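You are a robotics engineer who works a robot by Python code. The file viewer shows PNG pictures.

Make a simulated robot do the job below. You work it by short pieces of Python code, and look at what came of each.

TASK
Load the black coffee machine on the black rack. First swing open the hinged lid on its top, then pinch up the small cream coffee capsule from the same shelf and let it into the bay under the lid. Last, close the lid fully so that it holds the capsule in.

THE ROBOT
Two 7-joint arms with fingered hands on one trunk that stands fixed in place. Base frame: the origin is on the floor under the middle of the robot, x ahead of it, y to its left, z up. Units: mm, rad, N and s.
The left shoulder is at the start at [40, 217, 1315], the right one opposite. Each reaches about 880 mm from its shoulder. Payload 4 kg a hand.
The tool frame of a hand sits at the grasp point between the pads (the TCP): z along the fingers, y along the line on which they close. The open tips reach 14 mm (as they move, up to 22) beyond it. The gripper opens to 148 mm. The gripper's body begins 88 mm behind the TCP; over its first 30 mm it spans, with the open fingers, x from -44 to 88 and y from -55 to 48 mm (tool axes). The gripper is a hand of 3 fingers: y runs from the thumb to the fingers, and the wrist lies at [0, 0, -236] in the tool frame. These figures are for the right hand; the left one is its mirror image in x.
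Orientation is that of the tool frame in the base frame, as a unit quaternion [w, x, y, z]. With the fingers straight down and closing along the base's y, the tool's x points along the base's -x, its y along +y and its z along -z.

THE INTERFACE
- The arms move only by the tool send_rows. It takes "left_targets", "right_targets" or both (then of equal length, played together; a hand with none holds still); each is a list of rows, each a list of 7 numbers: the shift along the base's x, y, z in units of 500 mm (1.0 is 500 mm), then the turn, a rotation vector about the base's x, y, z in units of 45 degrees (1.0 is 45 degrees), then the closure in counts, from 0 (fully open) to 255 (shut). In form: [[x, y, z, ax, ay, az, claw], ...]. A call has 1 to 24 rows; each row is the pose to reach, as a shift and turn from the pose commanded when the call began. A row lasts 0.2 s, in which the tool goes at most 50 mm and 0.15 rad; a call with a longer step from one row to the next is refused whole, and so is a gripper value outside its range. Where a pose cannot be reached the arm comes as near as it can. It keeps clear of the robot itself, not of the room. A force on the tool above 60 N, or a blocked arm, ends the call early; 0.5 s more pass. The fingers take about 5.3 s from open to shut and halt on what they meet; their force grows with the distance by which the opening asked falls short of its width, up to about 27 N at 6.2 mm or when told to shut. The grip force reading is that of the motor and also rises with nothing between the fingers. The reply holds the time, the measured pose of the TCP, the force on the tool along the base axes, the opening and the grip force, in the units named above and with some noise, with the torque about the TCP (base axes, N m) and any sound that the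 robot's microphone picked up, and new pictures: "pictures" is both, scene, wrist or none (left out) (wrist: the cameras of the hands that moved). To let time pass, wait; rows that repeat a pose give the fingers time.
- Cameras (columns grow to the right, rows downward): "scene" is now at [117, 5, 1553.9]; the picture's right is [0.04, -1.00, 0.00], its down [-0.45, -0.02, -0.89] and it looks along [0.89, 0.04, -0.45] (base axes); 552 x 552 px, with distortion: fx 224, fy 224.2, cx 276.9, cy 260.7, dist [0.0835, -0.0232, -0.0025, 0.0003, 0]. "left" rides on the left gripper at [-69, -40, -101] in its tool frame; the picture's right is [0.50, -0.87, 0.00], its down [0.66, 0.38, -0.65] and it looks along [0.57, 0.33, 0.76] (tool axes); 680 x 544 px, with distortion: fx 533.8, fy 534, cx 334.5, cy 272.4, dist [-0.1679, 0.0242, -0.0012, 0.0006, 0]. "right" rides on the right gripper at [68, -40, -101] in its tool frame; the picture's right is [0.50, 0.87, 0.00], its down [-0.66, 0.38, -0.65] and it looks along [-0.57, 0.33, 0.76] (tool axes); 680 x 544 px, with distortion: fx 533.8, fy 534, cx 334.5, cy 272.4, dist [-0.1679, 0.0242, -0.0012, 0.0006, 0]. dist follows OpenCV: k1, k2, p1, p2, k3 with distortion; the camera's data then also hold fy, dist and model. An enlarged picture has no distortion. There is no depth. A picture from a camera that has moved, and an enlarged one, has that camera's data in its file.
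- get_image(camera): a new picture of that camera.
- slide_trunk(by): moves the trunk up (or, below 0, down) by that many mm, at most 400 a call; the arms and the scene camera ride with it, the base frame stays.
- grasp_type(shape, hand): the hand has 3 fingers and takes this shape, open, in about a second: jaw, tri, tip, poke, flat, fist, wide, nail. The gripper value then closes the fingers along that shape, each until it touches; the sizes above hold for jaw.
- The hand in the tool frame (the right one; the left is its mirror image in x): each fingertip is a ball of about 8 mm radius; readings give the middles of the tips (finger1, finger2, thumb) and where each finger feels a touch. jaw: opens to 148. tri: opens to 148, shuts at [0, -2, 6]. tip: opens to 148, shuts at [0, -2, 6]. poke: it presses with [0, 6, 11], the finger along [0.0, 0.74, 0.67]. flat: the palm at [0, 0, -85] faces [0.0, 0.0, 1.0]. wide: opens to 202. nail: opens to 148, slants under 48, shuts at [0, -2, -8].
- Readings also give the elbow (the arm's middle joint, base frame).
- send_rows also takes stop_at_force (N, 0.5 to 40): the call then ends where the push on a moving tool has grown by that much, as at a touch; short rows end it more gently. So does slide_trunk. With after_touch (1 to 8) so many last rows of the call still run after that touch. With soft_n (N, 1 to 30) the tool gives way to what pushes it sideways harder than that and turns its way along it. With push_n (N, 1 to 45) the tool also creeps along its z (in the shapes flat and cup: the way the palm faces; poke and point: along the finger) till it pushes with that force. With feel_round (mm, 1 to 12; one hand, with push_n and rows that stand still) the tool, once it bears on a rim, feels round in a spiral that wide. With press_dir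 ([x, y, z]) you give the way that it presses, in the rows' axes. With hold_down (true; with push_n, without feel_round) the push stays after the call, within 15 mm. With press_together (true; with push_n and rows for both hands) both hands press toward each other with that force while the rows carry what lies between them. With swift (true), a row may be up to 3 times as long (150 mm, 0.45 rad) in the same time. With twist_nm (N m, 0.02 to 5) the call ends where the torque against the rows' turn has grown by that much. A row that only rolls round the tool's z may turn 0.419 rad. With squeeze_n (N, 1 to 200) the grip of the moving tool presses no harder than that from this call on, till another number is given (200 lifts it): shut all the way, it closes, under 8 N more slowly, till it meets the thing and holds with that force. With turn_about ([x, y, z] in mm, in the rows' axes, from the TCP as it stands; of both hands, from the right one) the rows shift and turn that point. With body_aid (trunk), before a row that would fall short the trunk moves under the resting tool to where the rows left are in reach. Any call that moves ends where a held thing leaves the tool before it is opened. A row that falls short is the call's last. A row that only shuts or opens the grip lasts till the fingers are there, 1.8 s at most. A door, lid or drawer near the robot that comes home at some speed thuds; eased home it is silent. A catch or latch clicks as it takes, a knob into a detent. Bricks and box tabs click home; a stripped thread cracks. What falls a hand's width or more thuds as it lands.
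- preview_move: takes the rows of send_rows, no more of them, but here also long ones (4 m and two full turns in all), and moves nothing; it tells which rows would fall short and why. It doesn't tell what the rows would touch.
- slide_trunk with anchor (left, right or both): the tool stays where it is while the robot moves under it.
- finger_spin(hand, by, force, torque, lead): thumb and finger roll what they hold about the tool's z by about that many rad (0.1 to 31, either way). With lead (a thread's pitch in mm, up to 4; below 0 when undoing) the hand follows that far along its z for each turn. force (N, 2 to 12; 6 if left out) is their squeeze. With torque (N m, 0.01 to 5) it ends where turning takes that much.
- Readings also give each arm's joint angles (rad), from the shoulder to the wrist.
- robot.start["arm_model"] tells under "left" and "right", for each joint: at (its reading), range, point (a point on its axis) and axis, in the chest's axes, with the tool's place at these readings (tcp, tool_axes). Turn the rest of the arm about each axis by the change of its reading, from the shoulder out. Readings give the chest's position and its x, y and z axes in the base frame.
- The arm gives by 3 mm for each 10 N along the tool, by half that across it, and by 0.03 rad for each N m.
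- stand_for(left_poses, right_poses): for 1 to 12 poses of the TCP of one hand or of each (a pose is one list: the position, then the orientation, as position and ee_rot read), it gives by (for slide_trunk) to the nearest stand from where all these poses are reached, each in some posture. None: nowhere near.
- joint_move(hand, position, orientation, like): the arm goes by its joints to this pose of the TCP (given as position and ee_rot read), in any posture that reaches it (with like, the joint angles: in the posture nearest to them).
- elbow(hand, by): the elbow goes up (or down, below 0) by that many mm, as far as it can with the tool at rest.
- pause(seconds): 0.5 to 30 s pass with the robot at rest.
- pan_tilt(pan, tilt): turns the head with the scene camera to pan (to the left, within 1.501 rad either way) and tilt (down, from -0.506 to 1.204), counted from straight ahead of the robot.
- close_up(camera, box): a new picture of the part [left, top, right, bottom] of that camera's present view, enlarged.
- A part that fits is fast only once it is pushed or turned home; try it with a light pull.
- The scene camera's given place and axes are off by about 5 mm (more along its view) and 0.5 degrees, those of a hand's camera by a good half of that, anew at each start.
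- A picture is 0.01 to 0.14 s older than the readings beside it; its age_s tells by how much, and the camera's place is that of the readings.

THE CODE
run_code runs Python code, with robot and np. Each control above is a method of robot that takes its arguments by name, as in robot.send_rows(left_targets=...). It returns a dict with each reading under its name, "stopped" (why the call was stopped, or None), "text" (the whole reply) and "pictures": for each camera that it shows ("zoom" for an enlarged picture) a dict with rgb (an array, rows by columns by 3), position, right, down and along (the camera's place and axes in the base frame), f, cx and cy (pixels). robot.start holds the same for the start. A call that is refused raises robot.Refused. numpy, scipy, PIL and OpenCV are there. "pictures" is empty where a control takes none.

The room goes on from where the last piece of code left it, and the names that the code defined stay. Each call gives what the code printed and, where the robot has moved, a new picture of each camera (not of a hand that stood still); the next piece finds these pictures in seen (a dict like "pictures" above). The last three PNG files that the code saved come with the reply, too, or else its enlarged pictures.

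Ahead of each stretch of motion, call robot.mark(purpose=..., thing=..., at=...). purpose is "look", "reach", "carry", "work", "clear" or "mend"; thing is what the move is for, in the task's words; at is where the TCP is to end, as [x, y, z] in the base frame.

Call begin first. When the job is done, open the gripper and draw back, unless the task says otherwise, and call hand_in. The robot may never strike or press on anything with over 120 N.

Request:
begin()

```text
The code runs in /workdir/runs/start0.
clock: 0.0
left_position: [48.0, 243.9, 468.6]
left_ee_rot: [0.029, 0.811, 0.582, 0.052]
left_ft_force: [0.4, -0.6, -0.4]
left_torque: [-0.03, -0.01, -0.02]
left_gripper_width: 147.8
left_gripper_force: 0.0
left_shape: jaw
left_fingertips: [[-71.4, 41.2, 5.6], [70.4, 40.7, 6.4], [0.4, -82.3, 6.3]]
left_joint angles: [-0.389, 0.113, -0.195, 0.843, 0.059, -0.377, 0.028]
left_elbow: [-70.6, 251.5, 968.7]
right_position: [311.4, -45.1, 1579.4]
right_ee_rot: [0.0, 0.0, 1.0, 0.0]
right_ft_force: [0.6, -0.4, -0.7]
right_torque: [0.01, 0.0, 0.02]
right_gripper_width: 148.0
right_gripper_force: 0.0
right_shape: jaw
right_fingertips: [[71.4, 40.5, 5.9], [-72.0, 40.9, 6.7], [-0.5, -81.9, 5.7]]
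right_joint angles: [2.854, 0.089, -2.051, 1.007, -1.602, 2.831, 1.211]
right_elbow: [159.1, -224.1, 1659.8]
trunk travel left (down, up): [-485.0, 21.0]
chest position: [2.6, 0.7, 1313.9]
chest axes: [[1.0, 0.0004, -0.0015], [-0.0004, 1.0, -0.0005], [0.0015, 0.0005, 1.0]]
head pan, tilt: [0.044, 0.469]
at 0 s; pictures: scene, right, left
```

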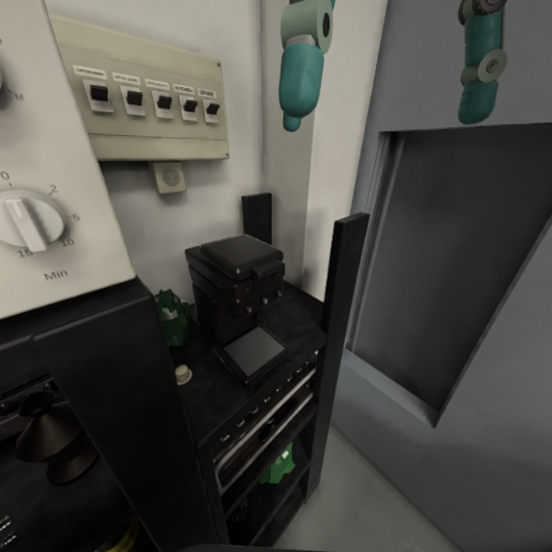

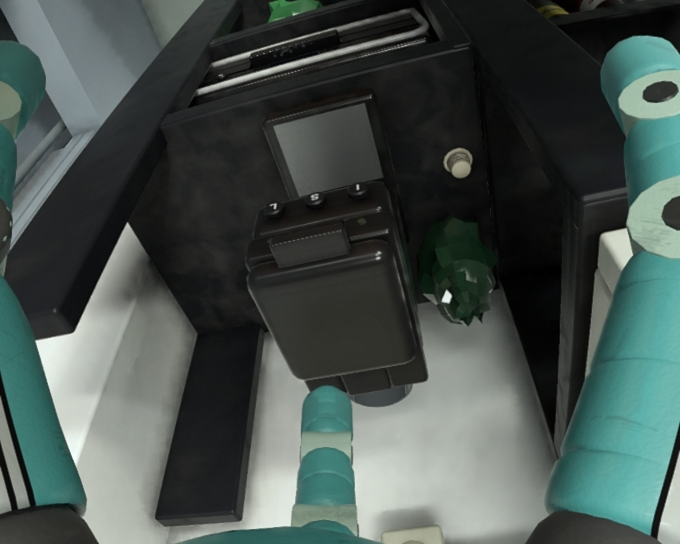

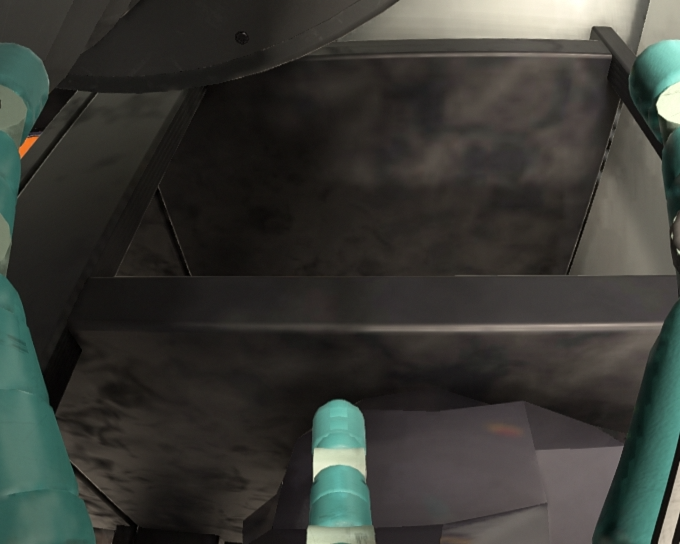

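```python
import json, cv2
from PIL import Image
s=robot.start
print(s.keys())
for k,p in s['pictures'].items():
    print(k,{a:b for a,b in p.items() if a!='rgb'})
print(s['arm_model'])
z1=robot.close_up(camera='scene',box=[160,210,340,400])
z2=robot.close_up(camera='right',box=[220,160,460,420])
print({a:b for a,b in z1['pictures']['zoom'].items() if a!='rgb'}, z1['pictures']['zoom']['rgb'].shape)
print({a:b for a,b in z2['pictures']['zoom'].items() if a!='rgb'}, z2['pictures']['zoom']['rgb'].shape)
```

```text
dict_keys(['stopped', 'text', 'clock', 'left_position', 'left_ee_rot', 'left_ft_force', 'left_torque', 'left_gripper_width', 'left_gripper_force', 'left_shape', 'left_fingertips', 'left_joint angles', 'left_elbow', 'right_position', 'right_ee_rot', 'right_ft_force', 'right_torque', 'right_gripper_width', 'right_gripper_force', 'right_shape', 'right_fingertips', 'right_joint angles', 'right_elbow', 'trunk travel left (down, up)', 'chest position', 'chest axes', 'head pan, tilt', 'pictures', 'arm_model'])
scene {'position': array([ 117. ,    5. , 1553.9]), 'right': array([ 4.47e-02, -9.99e-01,  4.00e-04]), 'down': array([-0.4533, -0.0207, -0.8911]), 'along': array([ 0.8902,  0.0396, -0.4538]), 'f': 224.0, 'cx': 276.9, 'cy': 260.7, 'fy': 224.2, 'dist': array([ 0.0835, -0.0232, -0.0025,  0.0003,  0.    ]), 'model': 'radial', 'age_s': 0.095}
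right {'position': array([ 241.8,  -84.3, 1681.1]), 'right': array([-0.5023,  0.8647, -0.0009]), 'down': array([0.6542, 0.3807, 0.6536]), 'along': array([ 0.5656,  0.3277, -0.7568]), 'f': 533.8, 'cx': 334.5, 'cy': 272.4, 'fy': 534.0, 'dist': array([-0.1679,  0.0242, -0.0012,  0.0006,  0.    ]), 'model': 'radial', 'age_s': 0.09}
left {'position': array([-21.5, 187.7, 561. ]), 'right': array([-0.6576,  0.7502, -0.0683]), 'down': array([0.4851, 0.4911, 0.7235]), 'along': array([ 0.5764,  0.4426, -0.6869]), 'f': 533.8, 'cx': 334.5, 'cy': 272.4, 'fy': 534.0, 'dist': array([-0.1679,  0.0242, -0.0012,  0.0006,  0.    ]), 'model': 'radial', 'age_s': 0.104}
{'left': {'at': [-0.38868, 0.11275, -0.1953, 0.84299, 0.05899, -0.37647, 0.02723], 'range': [[-1.15192, 2.96706], [-0.40143, 2.56563], [-2.56563, 2.56563], [0.03491, 2.51327], [-2.86234, 2.86234], [-2.86234, 2.86234], [-3.00197, 3.00197]], 'point': [[38.0, 145.7, 0.9], [38.0, 215.9, 1.0], [-3.1, 228.3, -99.8], [-72.0, 251.4, -346.8], [-60.8, 251.6, -440.0], [19.0, 238.7, -610.7], [25.7, 239.4, -665.2]], 'axis': [[0.0, -1.0, -0.0005], [0.926, 0.0002, -0.3776], [0.3752, -0.113, 0.92], [-0.2213, -0.9748, -0.0294], [-0.4225, 0.0687, 0.9037], [-0.3578, -0.8191, 0.4484], [-0.122, -0.014, 0.9924]], 'slides': [False, False, False, False, False, False, False], 'tcp': [47.8, 242.0, -844.6], 'tool_axes': [[0.3171, 0.9469, 0.0524], [0.9405, -0.3211, 0.1111], [0.122, 0.014, -0.9924]]}, 'right': {'at': [2.85361, 0.08971, -2.05094, 1.00671, -1.60274, 2.8304, 1.21196], 'range': [[-1.15192, 2.96706], [-0.40143, 2.56563], [-2.56563, 2.56563], [0.03491, 2.51327], [-2.86234, 2.86234], [-2.86234, 2.86234], [-3.00197, 3.00197]], 'point': [[38.0, -147.1, 0.8], [38.0, -217.2, 0.8], [68.8, -227.1, 105.4], [154.8, -223.6, 348.1], [202.8, -178.0, 414.6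], [305.5, -46.1, 502.5], [305.6, -46.0, 447.5]], 'axis': [[0.0, -1.0, -0.0005], [0.9593, 0.0001, -0.2825], [0.2814, -0.0901, 0.9554], [-0.8391, 0.46, 0.2905], [0.5439, 0.6983, 0.4653], [0.3049, 0.8112, -0.499], [0.0022, 0.0007, -1.0]], 'slides': [False, False, False, False, False, False, False], 'tcp': [306.0, -45.9, 266.8], 'tool_axes': [[-1.0, -0.0004, -0.0022], [-0.0004, 1.0, 0.0007], [0.0022, 0.0007, -1.0]]}}
{'position': array([ 117. ,    5. , 1553.9]), 'right': array([ 4.47e-02, -9.99e-01,  4.00e-04]), 'down': array([-0.4533, -0.0207, -0.8911]), 'along': array([ 0.8902,  0.0396, -0.4538]), 'f': 663.8, 'cx': 352.8, 'cy': 149.1, 'age_s': 0.095} (552, 552, 3)
{'position': array([ 241.8,  -84.3, 1681.1]), 'right': array([-0.5023,  0.8647, -0.0009]), 'down': array([0.6542, 0.3807, 0.6536]), 'along': array([ 0.5656,  0.3277, -0.7568]), 'f': 1097.2, 'cx': 328.3, 'cy': 234.5, 'age_s': 0.09} (545, 680, 3)
at 0 s; pictures: 002_zoom.png, 003_zoom.png
```

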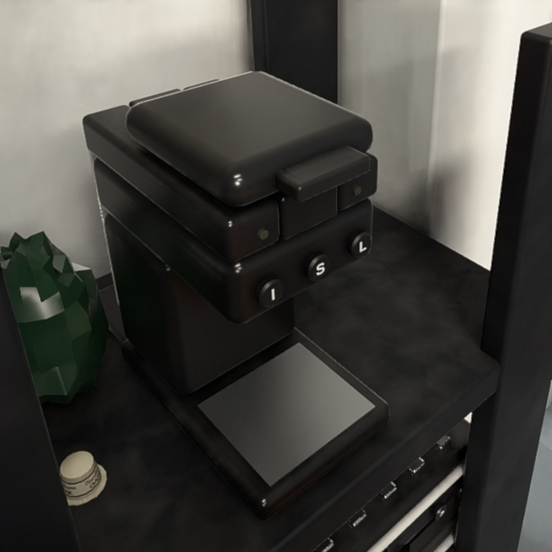

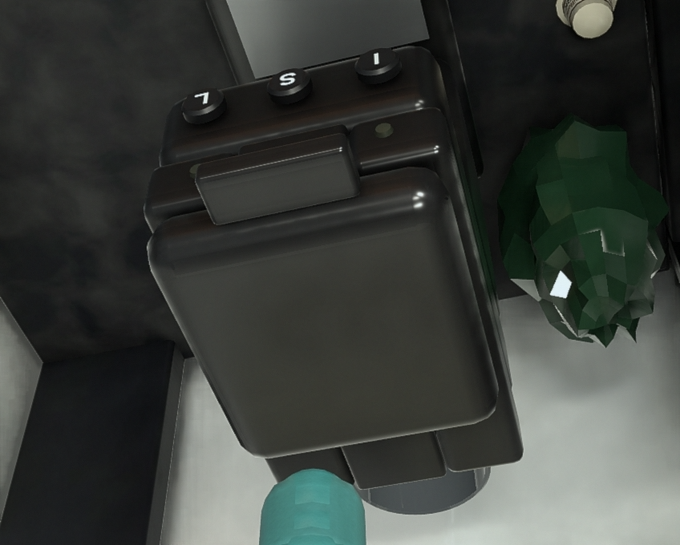

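```python
from scipy.spatial.transform import Rotation as R
np.set_printoptions(precision=3,suppress=True)
def ray(p,u,v):
    fy=p.get('fy',p['f'])
    if 'dist' in p:
        K=np.array([[p['f'],0,p['cx']],[0,fy,p['cy']],[0,0,1]])
        x,y=cv2.undistortPointsIter(np.array([[[u,v]]],float),K,np.array(p['dist']),None,None,(3,100,1e-9))[0,0]
    else:
        x,y=(u-p['cx'])/p['f'],(v-p['cy'])/fy
    d=x*np.array(p['right'])+y*np.array(p['down'])+np.array(p['along'])
    return np.array(p['position'],float),d/np.linalg.norm(d)
def proj(p,P):
    P=np.atleast_2d(np.array(P,float))-p['position']
    c=np.stack([P@p['right'],P@p['down'],P@p['along']],1)
    fy=p.get('fy',p['f'])
    K=np.array([[p['f'],0,p['cx']],[0,fy,p['cy']],[0,0,1]])
    return cv2.projectPoints(c,np.zeros(3),np.zeros(3),K,np.array(p.get('dist',np.zeros(5)),float))[0][:,0]
def tri(*rs):
    A=np.zeros((3,3));b=np.zeros(3)
    for o,d in rs:
        M=np.eye(3)-np.outer(d,d);A+=M;b+=M@o
    P=np.linalg.solve(A,b)
    return P,[round(float(np.linalg.norm(np.cross(P-o,d))),1) for o,d in rs]
def onz(r,z):
    o,d=r;return o+d*(z-o[2])/d[2]
def gam(p,name,g=0.55,sc=1):
    im=(255*(p['rgb']/255.)**g).astype(np.uint8)
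    if sc!=1: im=cv2.resize(im,None,fx=sc,fy=sc,interpolation=cv2.INTER_CUBIC)
    Image.fromarray(im).save(name)
def zoom(cam,box):
    return robot.close_up(camera=cam,box=box)['pictures']['zoom']
S0=s['pictures']['scene'];R0=s['pictures']['right']
Z1=z1['pictures']['zoom'];Z2=z2['pictures']['zoom']
Z3=zoom('scene',[180,220,295,335]);gam(Z3,'a.png')
Z4=zoom('right',[235,170,415,314]);gam(Z4,'b.png')
Z5=zoom('scene',[140,330,232,422]);gam(Z5,'c.png')
```

```text
at 0 s; pictures: a.png, b.png, c.png
```

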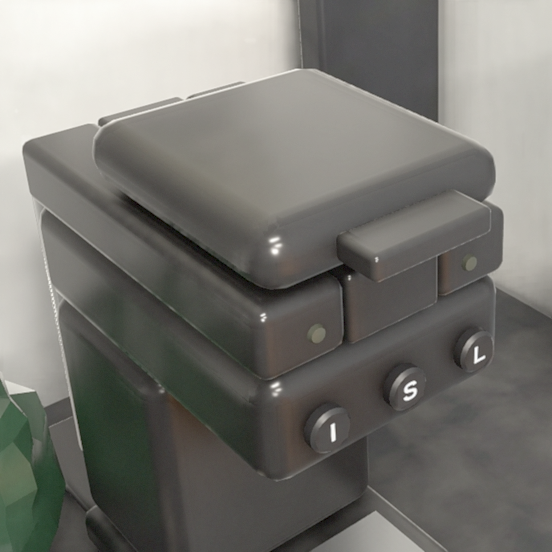

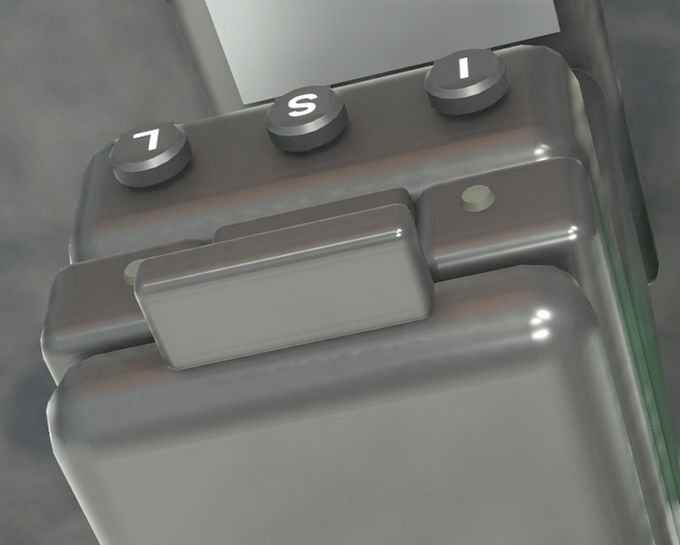

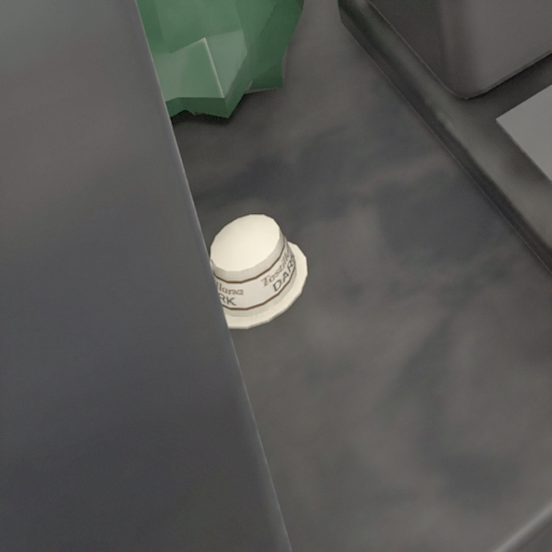

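```python
Z6=zoom('right',[400,115,515,207]);gam(Z6,'a.png')
for n,a,b in [('I',(333,432),(463,67)),('S',(410,391),(302,104)),('L',(479,353),(147,140)),('led',(317,334),(478,197)),('tab top front left',(376,256),(408,230)),('tab top front right',(490,209),(137,288)),('tab top back left',(343,233),(430,315)),('tab top back right',(453,189),(173,368)),('tab bot fl',(378,280),(405,205))]:
    print(n,*tri(ray(Z3,*a),ray(Z4,*b)))
for n,a,b in [('tray fl',(271,486),(365,103)),('tray fr',(375,405),(273,126))]:
    print(n,*tri(ray(Z1,*a),ray(R0,*b)))
gam(R0,'b.png',sc=2);gam(S0,'c.png',sc=2)
```

```text
I [ 450.359   65.333 1275.523] [6.3, 6.3]
S [ 479.403   37.574 1274.376] [6.2, 6.2]
L [ 507.445    9.688 1274.687] [6.2, 6.2]
led [ 455.157   70.292 1318.54 ] [5.8, 5.8]
tab top front left [ 445.376   45.487 1359.162] [5.5, 5.5]
tab top front right [ 488.641    5.868 1356.132] [5.8, 5.8]
tab top back left [ 461.509   60.006 1359.354] [5.0, 5.0]
tab top back right [ 503.442   21.379 1357.141] [5.4, 5.4]
tab bot fl [ 446.844   45.548 1348.488] [5.2, 5.2]
tray fl [ 437.244   73.772 1106.469] [6.6, 6.6]
tray fr [ 516.09    -3.033 1105.763] [7.6, 7.6]
at 0 s; pictures: a.png, b.png, c.png
```

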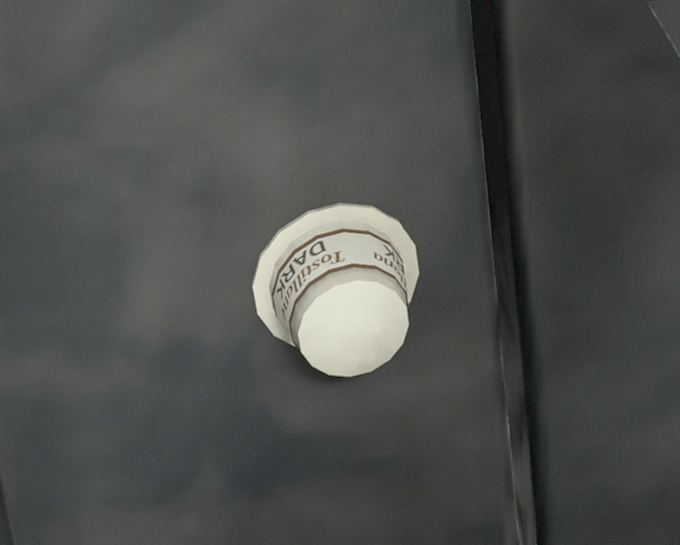

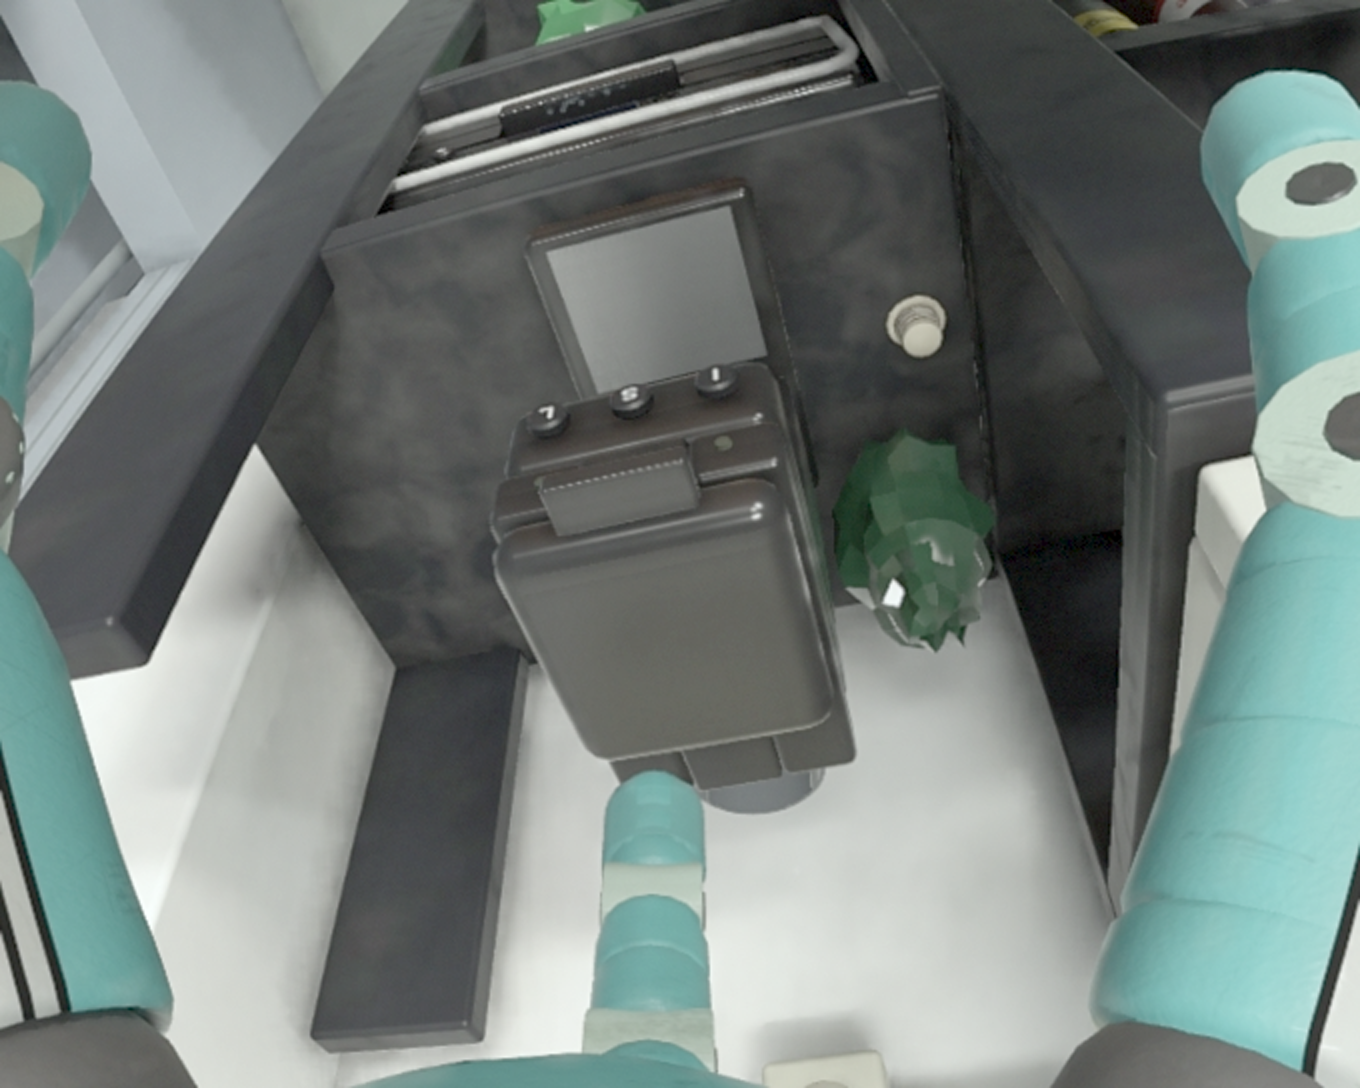

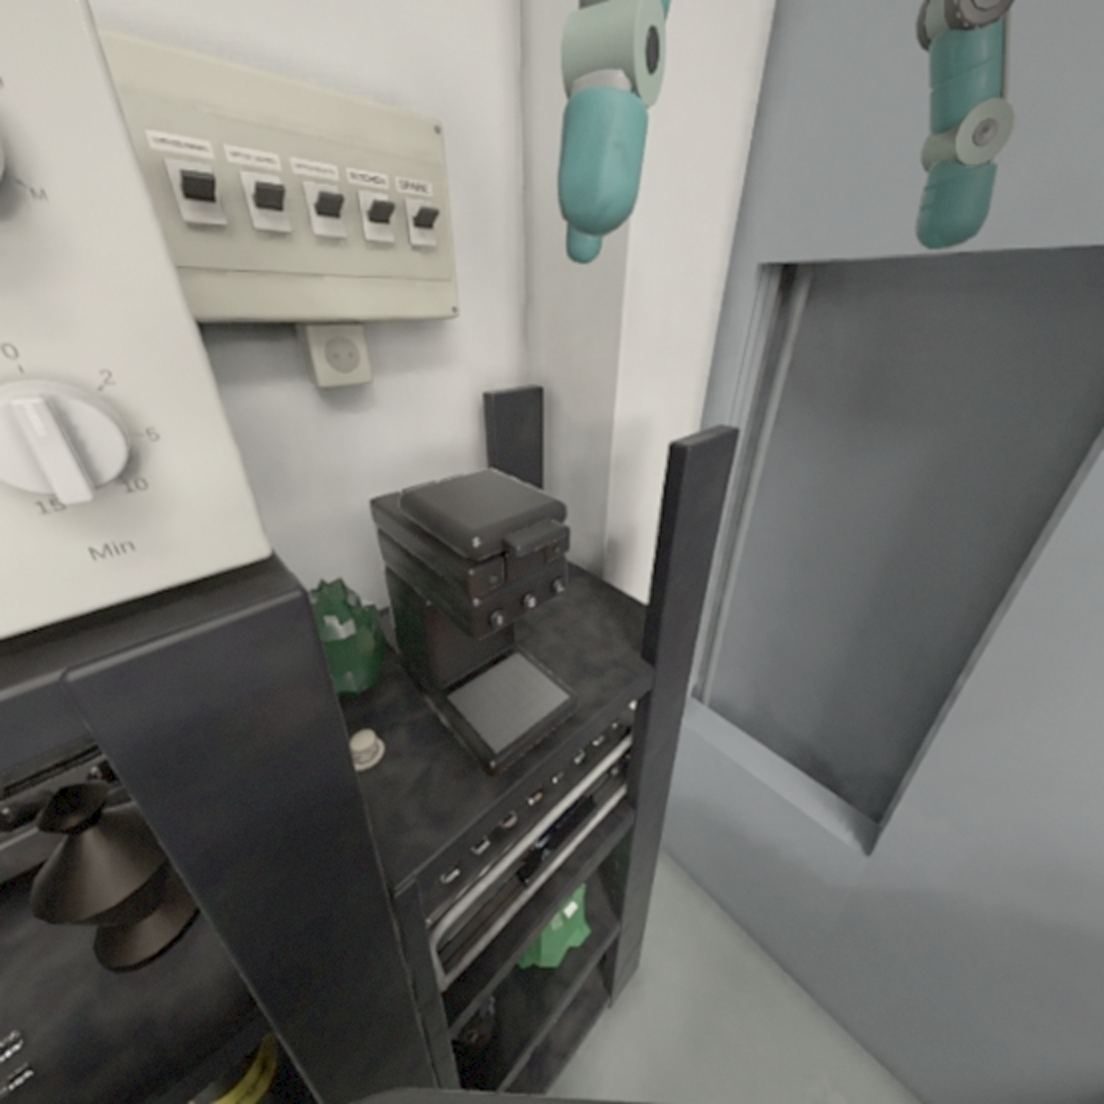

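```python
def T2(n,a,b):
    P,e=tri(ray(S0,a[0]/2,a[1]/2),ray(R0,b[0]/2,b[1]/2));print(n,P,e,'m',tom(P));return P
ang=np.radians(45.7);B=np.array([np.cos(ang),np.sin(ang),0]);RT=np.array([np.sin(ang),-np.cos(ang),0]);UP=np.array([0,0,1.])
O=np.array([479.4,37.6,0])
M=np.stack([RT,B,UP],1)
def tom(P): return (np.array(P)-O)@M
def frm(m): return O+np.array(m)@M.T
P,e=tri(ray(Z5,246,241),ray(Z6,354,329));print('caps top',P,e,tom(P))
P,e=tri(ray(Z5,256,281),ray(Z6,336,278));print('caps base',P,e,tom(P))
T2('post front right top',(690,447),(115,622))
T2('post back right top fl',(493,395),(470,1025))
T2('post back right top fr',(543,388),(313,1036))
T2('left rack top corner',(303,592),(1163,400))
T2('microwave bottom corner',(271,555),(1200,468))
T2('shelf front left',(395,890),(940,100))
T2('shelf front right',(652,668),(325,252))
T2('green top',(333,582),(935,640))
T2('mach back left top',(371,502),(853,760))
T2('lid back left',(403,495),(828,715))
T2('lid back right',(492,469),(595,755))
T2('tray fl',(497,752),(731,206))
T2('tray fr',(569,697),(546,251))
T2('tray bl',(447,697),(765,355))
T2('socket bl',(319,387),(885,1052))
for k in ['right']:
    Rm=R.from_quat(np.roll(s[k+'_ee_rot'],-1)).as_matrix()
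    tips=np.array(s[k+'_position'])+np.array(s[k+'_fingertips'])@Rm.T
    print(tips,proj(S0,tips)*2,proj(R0,tips)*2)
print(tom([0,0,0]),tom([40,-217,1315]),tom([40,217,1315]),tom(s['right_position']),tom(S0['position']))
```

```text
caps top [ 448.677  223.355 1107.592] [7.2, 7.2] [-151.722  111.486 1107.592]
caps base [ 448.641  223.55  1085.397] [7.4, 7.4] [-151.884  111.6   1085.397]
post front right top [ 597.494 -126.102 1401.132] [4.6, 4.6] m [ 198.851  -34.681 1401.132]
post back right top fl [ 849.068  131.178 1402.73 ] [4.8, 4.8] m [ 199.212  325.155 1402.73 ]
post back right top fr [ 940.333   56.37  1397.329] [5.4, 5.4] m [ 316.778  335.356 1397.329]
left rack top corner [ 318.001  148.317 1402.099] [4.5, 4.5] m [-192.839  -33.484 1402.099]
microwave bottom corner [ 324.108  163.355 1421.538] [4.9, 4.9] m [-198.971  -18.457 1421.538]
shelf front left [ 330.263  150.065 1073.011] [5.5, 5.5] m [-185.284  -23.669 1073.011]
shelf front right [ 597.717 -120.397 1075.883] [8.1, 8.1] m [ 195.026  -30.442 1075.883]
green top [ 557.45   286.016 1240.131] [3.0, 3.0] m [-117.638  232.3   1240.131]
mach back left top [ 586.694  234.03  1331.809] [5.1, 5.1] m [ -60.4    215.519 1331.809]
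lid back left [ 531.596  172.683 1366.234] [5.1, 5.1] m [ -56.988  133.132 1366.234]
lid back right [ 612.897   94.884 1365.6  ] [5.9, 5.9] m [  55.535  134.234 1365.6  ]
tray fl [ 436.095   73.828 1109.246] [6.9, 6.9] m [ -56.295   -4.317 1109.246]
tray fr [ 516.756   -3.048 1103.082] [7.5, 7.5] m [  55.125   -3.001 1103.082]
tray bl [ 510.656  147.256 1103.55 ] [7.7, 7.7] m [ -54.216  100.309 1103.55 ]
socket bl [ 686.649  317.489 1439.856] [4.9, 4.9] m [ -47.152  345.06  1439.856]
[[ 240.    -4.6 1573.5]
 [ 383.4   -4.2 1572.7]
 [ 311.9 -127.  1573.7]] [[624.249 180.065]
 [596.553 242.906]
 [977.261 208.871]] [[1308.716  167.509]
 [ 659.178  837.102]
 [  16.098  175.769]]
[-316.843 -361.73     0.   ] [-136.659 -489.099 1315.   ] [-439.771 -178.488 1315.   ] [ -62.477 -176.522 1579.4  ] [-236.599 -276.437 1553.9  ]
at 0 s; pictures: none, as the robot has not moved
```

```python
Z7=zoom('scene',[255,50,347,142]);gam(Z7,'a.png',0.8)
Z8=zoom('scene',[430,50,522,142]);gam(Z8,'b.png',0.8)
Z9=zoom('right',[270,310,450,454]);gam(Z9,'c.png',0.55)
print(proj(Z7,tips),proj(Z8,tips),proj(Z9,tips))
```

```text
[[ 340.228  237.359]
 [ 259.865  412.845]
 [1351.595  348.401]] [[-698.562  210.249]
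 [-782.096  392.657]
 [ 352.697  325.671]] [[ 1522.714  -890.722]
 [  225.231   403.322]
 [-1069.507  -877.481]]
at 0 s; pictures: a.png, b.png, c.png
```

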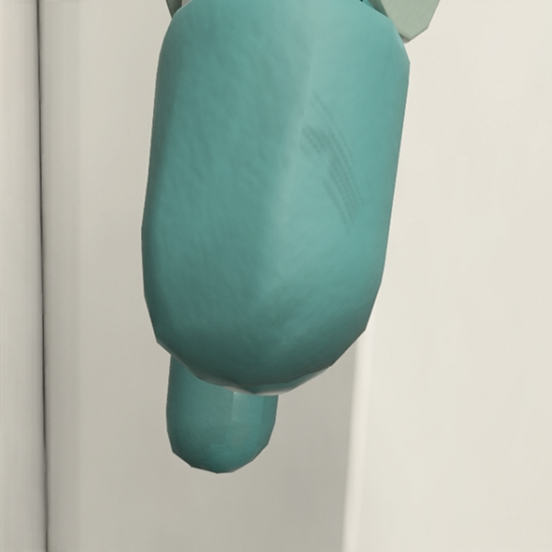

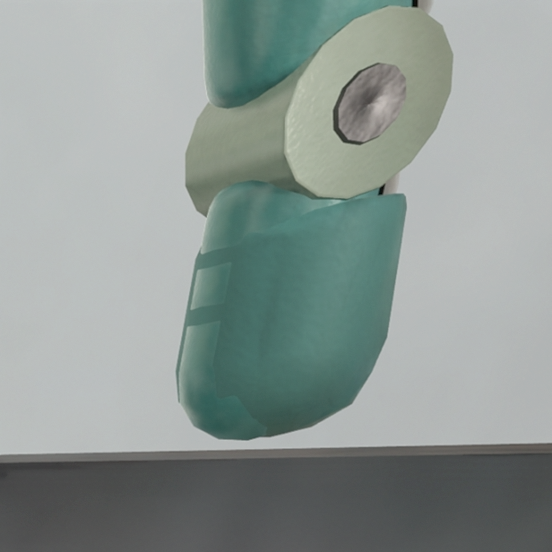

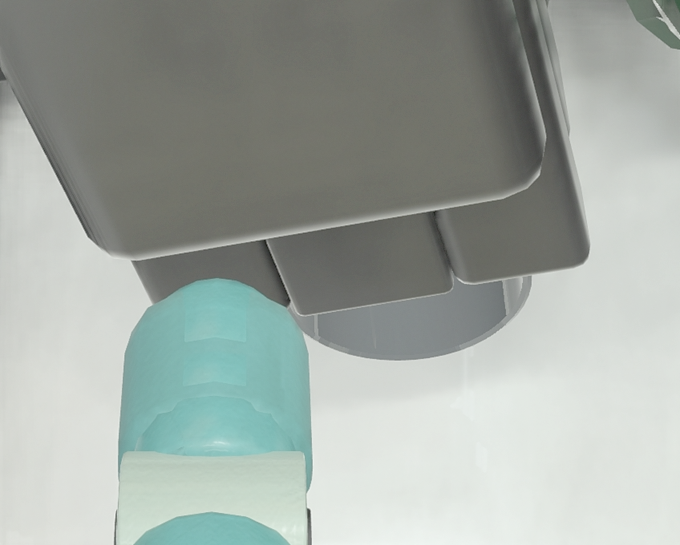

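```python
from scipy.optimize import least_squares
def Q2R(q): return R.from_quat(np.roll(q,-1)).as_matrix()
def R2Q(m): return np.roll(R.from_matrix(m).as_quat(),1)
def corr(p,c):
    A=np.stack([p['right'],p['down'],p['along']],1)
    A2=A@R.from_rotvec(c[3:]).as_matrix()
    q=dict(p);q['position']=np.array(p['position'])+A@c[:3];q['right'],q['down'],q['along']=A2.T
    return q
obs={}
def ob(n,cam,p,u,v,sg=1.5): obs.setdefault(n,[]).append((cam,p,u,v,sg))
for n,a,b in [('I',(333,432),(463,67)),('S',(410,391),(302,104)),('L',(479,353),(147,140)),('led',(317,334),(478,197))]:
    ob(n,'s',Z3,*a,2);ob(n,'r',Z4,*b,2)
for n,a,b in [('tab tfl',(376,256),(408,230)),('tab tfr',(490,209),(137,288)),('tab tbl',(343,233),(430,315)),('tab tbr',(453,189),(173,368)),('tab bfl',(378,280),(405,205))]:
    ob(n,'s',Z3,*a,4);ob(n,'r',Z4,*b,5)
ob('ctop','s',Z5,246,241,3);ob('ctop','r',Z6,354,329,4);ob('cbase','s',Z5,256,281,3);ob('cbase','r',Z6,336,278,4)
for n,a,b in [('postFR',(690,447),(115,622)),('postBR1',(493,395),(470,1025)),('postBR2',(543,388),(313,1036)),('lrack',(303,592),(1163,400)),('micro',(271,555),(1200,468)),('shelfFL',(395,890),(940,100)),('machBL',(371,502),(853,760)),('lidBL',(403,495),(828,715)),('lidBR',(492,469),(595,755)),('trayFL',(497,752),(731,206)),('trayFR',(569,697),(546,251)),('trayBL',(447,697),(765,355)),('socket',(319,387),(885,1052))]:
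    ob(n,'s',S0,a[0]/2,a[1]/2,1);ob(n,'r',R0,b[0]/2,b[1]/2,2)
known=[('s',Z7,262,290,25,tips[0]),('s',Z7,220,424,12,tips[1]),('s',Z8,272,366,25,tips[2]),('r',Z9,216,372,20,tips[1])]
CAL={'s':np.zeros(6),'r':np.zeros(6)}
def BA(pr=True):
    global PT
    names=list(obs)
    X0=[tri(*[ray(corr(p,CAL[c]),u,v) for c,p,u,v,_ in obs[n]])[0] for n in names]
    def f(x):
        c={'s':x[:6],'r':x[6:12]};r=[x[:3]/[4,4,6],x[3:6]/0.007,x[6:9]/[2.2,2.2,3.3],x[9:12]/0.004]
        cache={}
        def cp(cam,p):
            if id(p) not in cache: cache[id(p)]=corr(p,c[cam])
            return cache[id(p)]
        for i,n in enumerate(names):
            for cam,p,u,v,sg in obs[n]: r.append((proj(cp(cam,p),x[12+3*i:15+3*i])[0]-[u,v])/sg)
        for cam,p,u,v,sg,P in known: r.append((proj(cp(cam,p),P)[0]-[u,v])/sg)
        return np.concatenate(r)
    o=least_squares(f,np.concatenate([CAL['s'],CAL['r'],np.ravel(X0)]),x_scale='jac',loss='soft_l1',f_scale=2)
    CAL['s'],CAL['r']=o.x[:6],o.x[6:12]
    PT={n:o.x[12+3*i:15+3*i] for i,n in enumerate(names)}
    if pr:
        print(CAL,o.cost)
        for n in names: print(n,PT[n].round(1),tom(PT[n]).round(1))
BA()
am=s['arm_model']['right']
AP=np.array(am['point']);AX=np.array(am['axis']);AX/=np.linalg.norm(AX,axis=1)[:,None];AT=np.array(am['at']);RG=np.array(am['range'])
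CH=np.array(s['chest position']);CA=np.array(s['chest axes']).T
def fk(q,ch=None):
    ch=CH if ch is None else ch
    Rm=np.eye(3);t=np.zeros(3);pts=[]
    for i in range(7):
        pts.append(Rm@AP[i]+t)
        Ri=R.from_rotvec(AX[i]*(q[i]-AT[i])).as_matrix()
        t=t+Rm@(AP[i]-Ri@AP[i]);Rm=Rm@Ri
    return ch+CA@(Rm@am['tcp']+t),CA@Rm@np.array(am['tool_axes']).T,ch+np.array(pts)@CA.T
print(fk(s['right_joint angles']))
```

```text
{'s': array([ 5.622, -0.588, -3.079, -0.001,  0.007, -0.006]), 'r': array([ 1.15 ,  2.233, -0.615, -0.002,  0.002,  0.002])} 5.239331782258969
I [ 447.9   61.3 1280. ] [ -39.1   -5.  1280. ]
S [ 476.    33.6 1279.7] [   0.4   -5.3 1279.7]
L [ 503.     5.8 1280.8] [  39.1   -6.2 1280.8]
led [ 452.8   66.4 1322.7] [ -39.2    2.  1322.7]
tab tfl [ 442.7   41.8 1363.5] [ -29.2  -22.6 1363.5]
tab tfr [ 484.5    2.2 1361.3] [  28.4  -21.7 1361.3]
tab tbl [ 458.7   56.3 1363.8] [ -27.8   -1.1 1363.8]
tab tbr [ 499.2   17.6 1362.4] [  28.1   -0.4 1362.4]
tab bfl [ 444.1   41.9 1353. ] [ -28.2  -21.6 1353. ]
ctop [ 448.7  220.  1108.8] [-149.4  109.1 1108.8]
cbase [ 448.6  220.1 1086.6] [-149.5  109.  1086.6]
postFR [ 588.4 -127.2 1408.1] [ 193.1  -41.8 1408.1]
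postBR1 [ 838.2  125.2 1408.1] [ 195.6  313.3 1408.1]
postBR2 [ 924.7   50.9 1403.8] [ 309.4  320.5 1403.8]
lrack [ 319.   146.7 1402.9] [-191.   -33.9 1402.9]
micro [ 325.4  162.4 1422.2] [-197.3  -18.2 1422.2]
shelfFL [ 329.   145.3 1077.2] [-182.9  -28.  1077.2]
machBL [ 585.   229.7 1334.6] [ -58.6  211.3 1334.6]
lidBL [ 529.6  168.5 1369.4] [ -55.5  128.8 1369.4]
lidBR [ 607.7   90.1 1370.4] [  55.2  127.2 1370.4]
trayFL [ 433.1   69.3 1115.9] [ -55.2   -9.7 1115.9]
trayFR [ 511.3   -7.2 1112.3] [  54.1   -9.8 1112.3]
trayBL [ 508.5  142.6 1108. ] [ -52.5   95.5 1108. ]
socket [ 684.8  313.  1442. ] [ -45.3  340.5 1442. ]
(array([ 308.629,  -44.59 , 1580.184]), array([[-1.   , -0.002, -0.   ],
       [-0.002,  1.   , -0.   ],
       [ 0.   , -0.   , -1.   ]]), array([[  40.66 , -146.384, 1314.717],
       [  40.688, -216.484, 1314.752],
       [  71.61 , -226.242, 1419.329],
       [ 157.879, -222.405, 1661.929],
       [ 205.933, -176.679, 1728.303],
       [ 308.66 ,  -44.588, 1815.885],
       [ 308.636,  -44.535, 1760.885]]))
at 0 s; pictures: none, as the robot has not moved
```

```python
from scipy.spatial.transform import Slerp
from scipy.interpolate import CubicSpline
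cmd={'P':np.array(s['right_position'],float),'R':Q2R(s['right_ee_rot']),'c':0}
def pitched(yaw,p):
    y,p=np.radians([yaw,p]);d=np.array([np.cos(y),np.sin(y),0])
    tz=d*np.cos(p)-UP*np.sin(p);ty=d*np.sin(p)+UP*np.cos(p)
    return np.stack([np.cross(ty,tz),ty,tz],1)
def mkrows(poses):
    return [[*((P-cmd['P'])/500),*(R.from_matrix(Rm@cmd['R'].T).as_rotvec()/(np.pi/4)),float(c)] for P,Rm,c in poses]
def path(wps,n,ease=True,start=None):
    st=start or (cmd['P'],cmd['R'],cmd['c'])
    W=[st]+list(wps)
    d=[max(np.linalg.norm(W[i+1][0]-W[i][0])/50,R.from_matrix(W[i+1][1]@W[i][1].T).magnitude()/0.15,1e-3) for i in range(len(wps))]
    t=np.r_[0,np.cumsum(d)]/sum(d)
    cs=CubicSpline(t,[w[0] for w in W],bc_type='natural');sl=Slerp(t,R.from_matrix([w[1] for w in W]))
    u=np.arange(1,n+1)/n
    if ease: u=0.4*u+0.6*(3*u**2-2*u**3)
    u=np.clip(u,0,t[-1])
    return [(cs(a),sl(a).as_matrix(),np.interp(a,t,[w[2] for w in W])) for a in u]
def rep(r):
    global last
    last=r
    print('stopped',r['stopped'],'| pos',r['right_position'],'m',tom(r['right_position']).round(1),'| F',r['right_ft_force'],'T',r['right_torque'],'| w',r['right_gripper_width'],r['right_gripper_force'])
    print(' tips',r['right_fingertips'],'q',r['right_joint angles'],'elbow',r['right_elbow'],tom(r['right_elbow']).round(0),'chest',r.get('chest position'))
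    ex={k:v for k,v in r.items() if k not in s}
    if ex: print(' ',ex)
def go(poses,**kw):
    r=robot.send_rows(right_targets=mkrows(poses),**kw)
    cmd['P'],cmd['R'],cmd['c']=poses[-1]
    if r['stopped']:
        cmd['P']=np.array(r['right_position'],float);cmd['R']=Q2R(r['right_ee_rot']);print(r['text'])
    rep(r);return r
def ik(P,Rm,q0,ch=None,w=0.02,elb=None):
    def f(q):
        p,r_,pts=fk(q,ch)
        e=[(p-P),300*R.from_matrix(r_@Rm.T).as_rotvec(),w*50*(q-q0)]
        if elb is not None: e.append(0.02*(pts[3]-elb))
        return np.concatenate(e)
    o=least_squares(f,np.clip(q0,RG[:,0]+1e-3,RG[:,1]-1e-3),bounds=(RG[:,0],RG[:,1]))
    return o.x,np.linalg.norm(o.fun[:6])
for uv in [(335,428),(470,551)]: print('floor/wall',tom(onz(ray(corr(S0,CAL['s']),*uv),0)))
for yaw in (50,60,70):
    Rp=pitched(yaw,35)
    ps=path([(frm([0,-70,1345]),Rp,0)],12)
    ps+=path([(frm([0,-16,1342]),Rp,0),(frm([0,15,1445]),Rp,0),(frm([0,140,1490]),Rp,0)],12,start=ps[-1])
    print(yaw,robot.preview_move(right_targets=mkrows(ps))['text'])
    q=np.array(s['right_joint angles'])
    for i,(P,Rm,c) in enumerate(ps):
        q,e=ik(P,Rm,q)
        if i%6==5: print(i,q,round(e,1),fk(q)[2][3])
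```

```text
floor/wall [583.978  46.713   0.   ]
floor/wall [ 607.161 -605.603    0.   ]
50 right hand would fall short: row 12, 13 (row 12: joint 3, 7 at its end (1 is at the shoulder); short by 13.0 mm and 0.052 rad; another posture of the arm reaches the last pose; with body_aid the robot looks for a place from which the rows are in reach)
right fingertips at the last pose, as now bent (base frame): [[539.0, 205.0, 1521.0], [648.0, 114.0, 1521.0], [548.0, 106.0, 1420.0]]
5 [ 2.452  0.534 -1.528  1.766 -1.359  1.671  2.768] 0.0 [ 249.378 -376.639 1569.907]
11 [ 2.867  0.375 -2.566  2.335  0.005 -0.124  2.624] 0.0 [ 158.89  -335.104 1640.725]
17 [ 2.858  0.222 -2.486  1.922 -0.02   0.243  2.609] 0.0 [ 164.27 -279.14 1654.02]
23 [ 2.663 -0.057 -2.465  1.269 -0.077  0.622  2.572] 0.0 [ 228.908 -176.805 1626.684]
60 every row is in reach
right fingertips at the last pose, as now bent (base frame): [[528.0, 198.0, 1521.0], [651.0, 127.0, 1521.0], [554.0, 101.0, 1420.0]]
5 [ 2.431  0.538 -1.528  1.734 -1.318  1.681  2.654] 0.0 [ 254.462 -377.726 1564.966]
11 [ 2.741  0.525 -2.464  2.257 -0.688  0.08   3.002] 0.0 [ 189.217 -383.283 1605.303]
17 [ 2.636  0.417 -2.218  1.85  -0.649  0.443  2.877] 0.0 [ 222.986 -342.523 1606.617]
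23 [ 2.437  0.105 -2.079  1.178 -0.633  0.807  2.653] 0.0 [ 289.006 -228.448 1584.013]
70 every row is in reach
right fingertips at the last pose, as now bent (base frame): [[518.0, 189.0, 1521.0], [651.0, 140.0, 1521.0], [561.0, 98.0, 1420.0]]
5 [ 2.411  0.536 -1.53   1.698 -1.28   1.702  2.536] 0.0 [ 259.759 -377.101 1560.751]
11 [ 2.402  0.742 -2.049  2.16  -1.113  0.484  3.002] 0.0 [ 244.647 -443.479 1517.679]
17 [ 2.35   0.533 -1.86   1.754 -0.97   0.747  2.796] 0.0 [ 281.067 -377.193 1539.913]
23 [ 2.244  0.14  -1.771  1.039 -0.912  1.069  2.474] 0.0 [ 330.464 -238.055 1538.077]
at 0 s; pictures: scene
```

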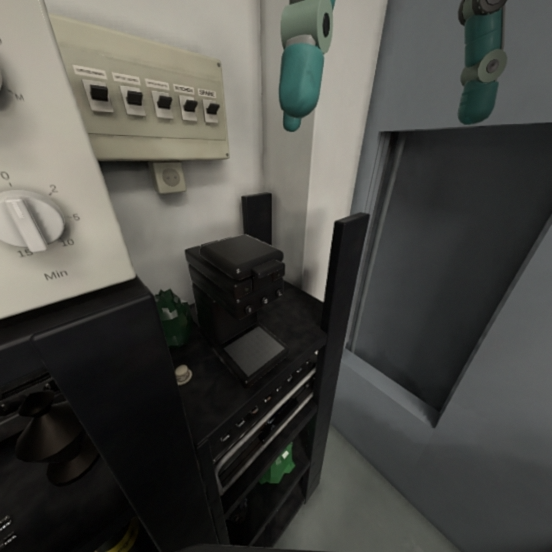

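```python
for yaw,p in ((70,45),(80,40),(80,45),(90,40),(90,45)):
    Rp=pitched(yaw,p)
    ps=path([(frm([0,-70,1345]),Rp,0)],12)
    ps+=path([(frm([0,-16,1342]),Rp,0),(frm([0,15,1445]),Rp,0),(frm([0,150,1490]),Rp,0)],12,start=ps[-1])
    print(yaw,p,robot.preview_move(right_targets=mkrows(ps))['text'].split('\n')[0])
    q=np.array(s['right_joint angles'])
    for i,(P,Rm,c) in enumerate(ps):
        q,e=ik(P,Rm,q)
        if i in(11,17,23): print(i,q,round(e,1),fk(q)[2][3])
def downR(camdeg,tx=0,ty=0):
    # hand down; camdeg: bearing of the hand camera from the front (+ toward right); tx,ty: lean of wrist (deg) to right / to front
    a=np.radians(camdeg);want=-B*np.cos(a)+RT*np.sin(a)
    R0_=np.diag([-1.,1,-1]);c=R0_@[68,-40,0]
    yaw=np.arctan2(want[1],want[0])-np.arctan2(c[1],c[0])
    lean=np.radians(tx)*B+np.radians(ty)*RT
    return R.from_rotvec(lean).as_matrix()@R.from_rotvec([0,0,yaw]).as_matrix()@R0_
for tx,ty in((0,0),(5,10),(5,20)):
    Rg=downR(0,tx,ty)
    q=np.array(s['right_joint angles'])
    for P,Rm,c in path([(frm([-140,109,1400]),Rg,0),(frm([-149,109,1104]),Rg,0)],16): q,e=ik(P,Rm,q)
    print(tx,ty,q,e,tom(fk(q)[2][[1,3,5]]))
```

```text
70 45 every row is in reach
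11 [ 2.289  0.698 -1.818  2.061 -1.279  0.872  3.002] 0.0 [ 270.486 -428.694 1505.716]
17 [ 2.302  0.45  -1.722  1.596 -1.149  1.111  2.754] 0.0 [ 298.187 -348.565 1539.6  ]
23 [ 2.227 -0.053 -1.721  0.653 -1.114  1.493  2.275] 0.0 [ 331.09  -167.436 1532.858]
80 40 every row is in reach
11 [ 1.975  0.753 -1.481  2.008 -1.341  1.05   2.754] 0.0 [ 303.667 -444.252 1429.973]
17 [ 2.075  0.483 -1.448  1.556 -1.264  1.247  2.566] 0.0 [ 334.262 -359.688 1480.941]
23 [ 2.119 -0.049 -1.494  0.567 -1.241  1.6    2.047] 0.0 [ 349.551 -168.47  1506.089]
80 45 every row is in reach
11 [ 2.017  0.708 -1.497  1.966 -1.357  1.152  2.734] 0.0 [ 307.753 -431.115 1444.835]
17 [ 2.115  0.436 -1.474  1.491 -1.285  1.357  2.521] 0.0 [ 333.198 -343.695 1495.215]
23 [ 2.158 -0.226 -1.582  0.192 -1.306  1.878  1.795] 2.1 [ 331.586 -105.385 1508.003]
90 40 right hand would fall short: row 24 (row 24: the arm is stretched; short by 17.0 mm and 0.0 rad; no clear posture reaches the last pose from here; it does with the tool turned by [0.192, -0.122, -0.14] rad about the base axes; with body_aid the robot looks for a place from which the rows are in reach)
11 [ 1.926  0.723 -1.455  1.892 -1.204  1.161  2.426] 0.0 [ 314.947 -435.6   1420.028]
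17 [ 2.043  0.443 -1.44   1.421 -1.163  1.378  2.257] 0.0 [ 344.125 -346.114 1474.234]
23 [ 2.112 -0.195 -1.561  0.19  -1.209  1.908  1.61 ] 10.7 [ 342.735 -116.161 1496.45 ]
90 45 right hand would fall short: row 23, 24 (row 23: the arm is stretched; short by 14.0 mm and 0.0 rad; no clear posture reaches the last pose from here; it does with the tool turned by [0.367, -0.262, -0.262] rad about the base axes; with body_aid the robot looks for a place from which the rows are in reach)
11 [ 1.974  0.682 -1.478  1.859 -1.243  1.249  2.427] 0.0 [ 317.928 -423.319 1435.872]
17 [ 2.087  0.399 -1.471  1.364 -1.203  1.477  2.225] 0.0 [ 342.069 -330.713 1489.204]
23 [ 2.137 -0.211 -1.615  0.19  -1.237  1.951  1.605] 19.8 [ 337.476 -110.623 1501.892]
0 0 [ 1.643 -0.399 -1.589  0.973 -2.106  1.91   2.062] 0.000497918391932372 [[-136.503 -488.227 1314.729]
 [ -23.249 -140.436 1337.438]
 [-148.972  109.051 1339.701]]
5 10 [ 1.689 -0.247 -1.662  1.263 -1.928  1.551  2.357] 0.0006974621546918016 [[-136.503 -488.227 1314.73 ]
 [  27.646 -162.792 1352.785]
 [-128.547   68.187 1335.238]]
5 20 [ 1.783 -0.173 -1.795  1.489 -1.893  1.22   2.664] 0.0007496985764205632 [[-136.505 -488.228 1314.733]
 [  48.468 -179.303 1382.935]
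 [-128.875   28.558 1324.633]]
at 0 s; pictures: scene
```

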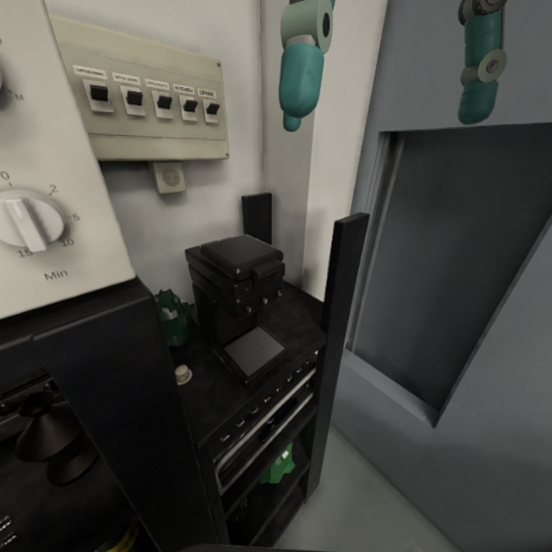

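```python
Rp=pitched(80,40);Ppre=frm([12,-52,1343])
robot.mark(purpose='reach',thing='hinged lid of the coffee machine',at=Ppre.tolist())
r=robot.grasp_type(shape='poke',hand='right');rep(r)
ps=path([(Ppre,Rp,0)],10)
print(robot.preview_move(right_targets=mkrows(ps))['text'])
r=go(ps)
print(r['text'])
```

```text
stopped None | pos [311.1, -45.3, 1579.4] m [ -62.6 -176.9 1579.4] | F [0.4, -0.1, -0.7] T [0.01, 0.03, 0.03] | w 0.0 0.0
 tips [[16.2, 8.5, -29.5], [-15.3, 8.5, -28.5], [-0.6, 1.2, 5.4]] q [2.855, 0.089, -2.053, 1.007, -1.602, 2.833, 1.21] elbow [159.1, -224.1, 1659.8] [ -46. -411. 1660.] chest [2.6, 0.7, 1313.9]
every row is in reach
right fingertips at the last pose, as now bent (base frame): [[431.0, -22.0, 1370.0], [461.0, -27.0, 1368.0], [450.0, -3.0, 1342.0]]
stopped None | pos [449.0, -6.9, 1344.6] m [   9.3  -53.1 1344.6] | F [-0.2, 0.3, 0.4] T [-0.01, 0.03, -0.01] | w 0.0 0.0
 tips [[15.8, 8.9, -31.8], [-17.1, 8.7, -32.2], [-0.3, -0.8, 6.0]] q [1.899, 0.714, -1.396, 1.946, -1.41, 1.131, 2.728] elbow [319.4, -432.5, 1409.7] [ 214. -448. 1410.] chest [3.4, 0.4, 1314.7]
  {"right joints allow a turn about the tool's z of": [1.396, -5.585]}
clock: 4.8
left_position: [48.2, 243.5, 468.9]
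left_ee_rot: [0.029, 0.811, 0.582, 0.052]
left_ft_force: [0.5, 0.2, -0.8]
left_torque: [-0.03, 0.02, -0.02]
left_gripper_width: 147.8
left_gripper_force: 0.1
left_shape: jaw
left_fingertips: [[-71.4, 41.2, 5.6], [70.4, 40.7, 6.4], [0.4, -82.3, 6.3]]
left_joint angles: [-0.389, 0.113, -0.197, 0.843, 0.061, -0.377, 0.028]
left_elbow: [-71.2, 252.7, 965.3]
right_position: [449.0, -6.9, 1344.6]
right_ee_rot: [0.036, 0.081, 0.904, 0.419]
right_ft_force: [-0.2, 0.3, 0.4]
right_torque: [-0.01, 0.03, -0.01]
right_gripper_width: 0.0
right_gripper_force: 0.0
right_shape: poke
right_fingertips: [[15.8, 8.9, -31.8], [-17.1, 8.7, -32.2], [-0.3, -0.8, 6.0]]
right_joint angles: [1.899, 0.714, -1.396, 1.946, -1.41, 1.131, 2.728]
right_elbow: [319.4, -432.5, 1409.7]
right joints allow a turn about the tool's z of: [1.396, -5.585]
trunk travel left (down, up): [-485.0, 21.0]
chest position: [3.4, 0.4, 1314.7]
chest axes: [[1.0, 0.0, -0.0024], [0.0, 1.0, 0.0004], [0.0024, -0.0004, 1.0]]
head pan, tilt: [0.044, 0.469]
at 5 s; pictures: scene, right
```

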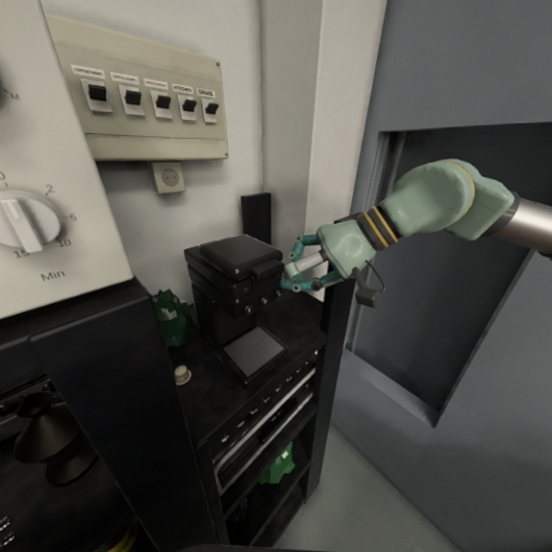

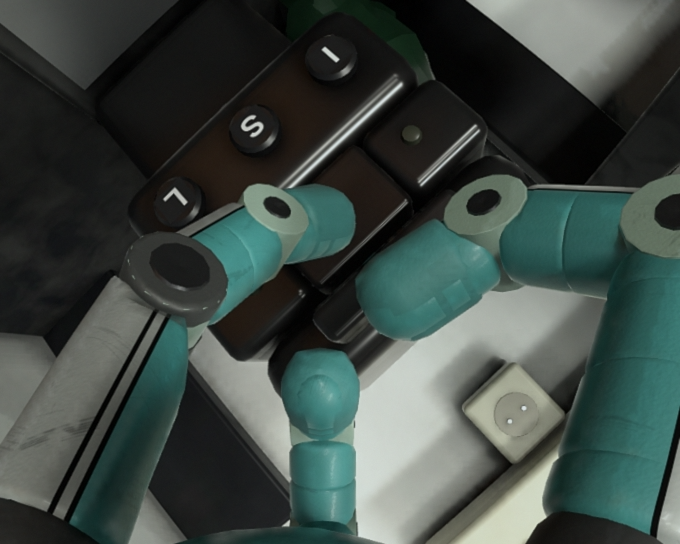

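```python
S1=seen['scene'];R1=seen['right'];L1=dict(last)
gam(R1,'a.png',0.55,2)
Z10=zoom('scene',[225,190,395,335]);gam(Z10,'b.png',0.6,2)
Z11=zoom('scene',[340,120,552,332]);gam(Z11,'c.png',0.6,2)
for n in ['I','S','L','led','tab tfl','tab tfr','tab bfl','socket']: print(n,2*proj(corr(R1,CAL['r']),PT[n]))
```

```text
I [[672.671  99.85 ]]
S [[513.781 244.445]]
L [[361.879 394.641]]
led [[840.31  262.382]]
tab tfl [[983.147 419.978]]
tab tfr [[688.362 681.633]]
tab bfl [[926.913 377.836]]
socket [[1042.737  722.047]]
at 5 s; pictures: a.png, b.png, c.png
```

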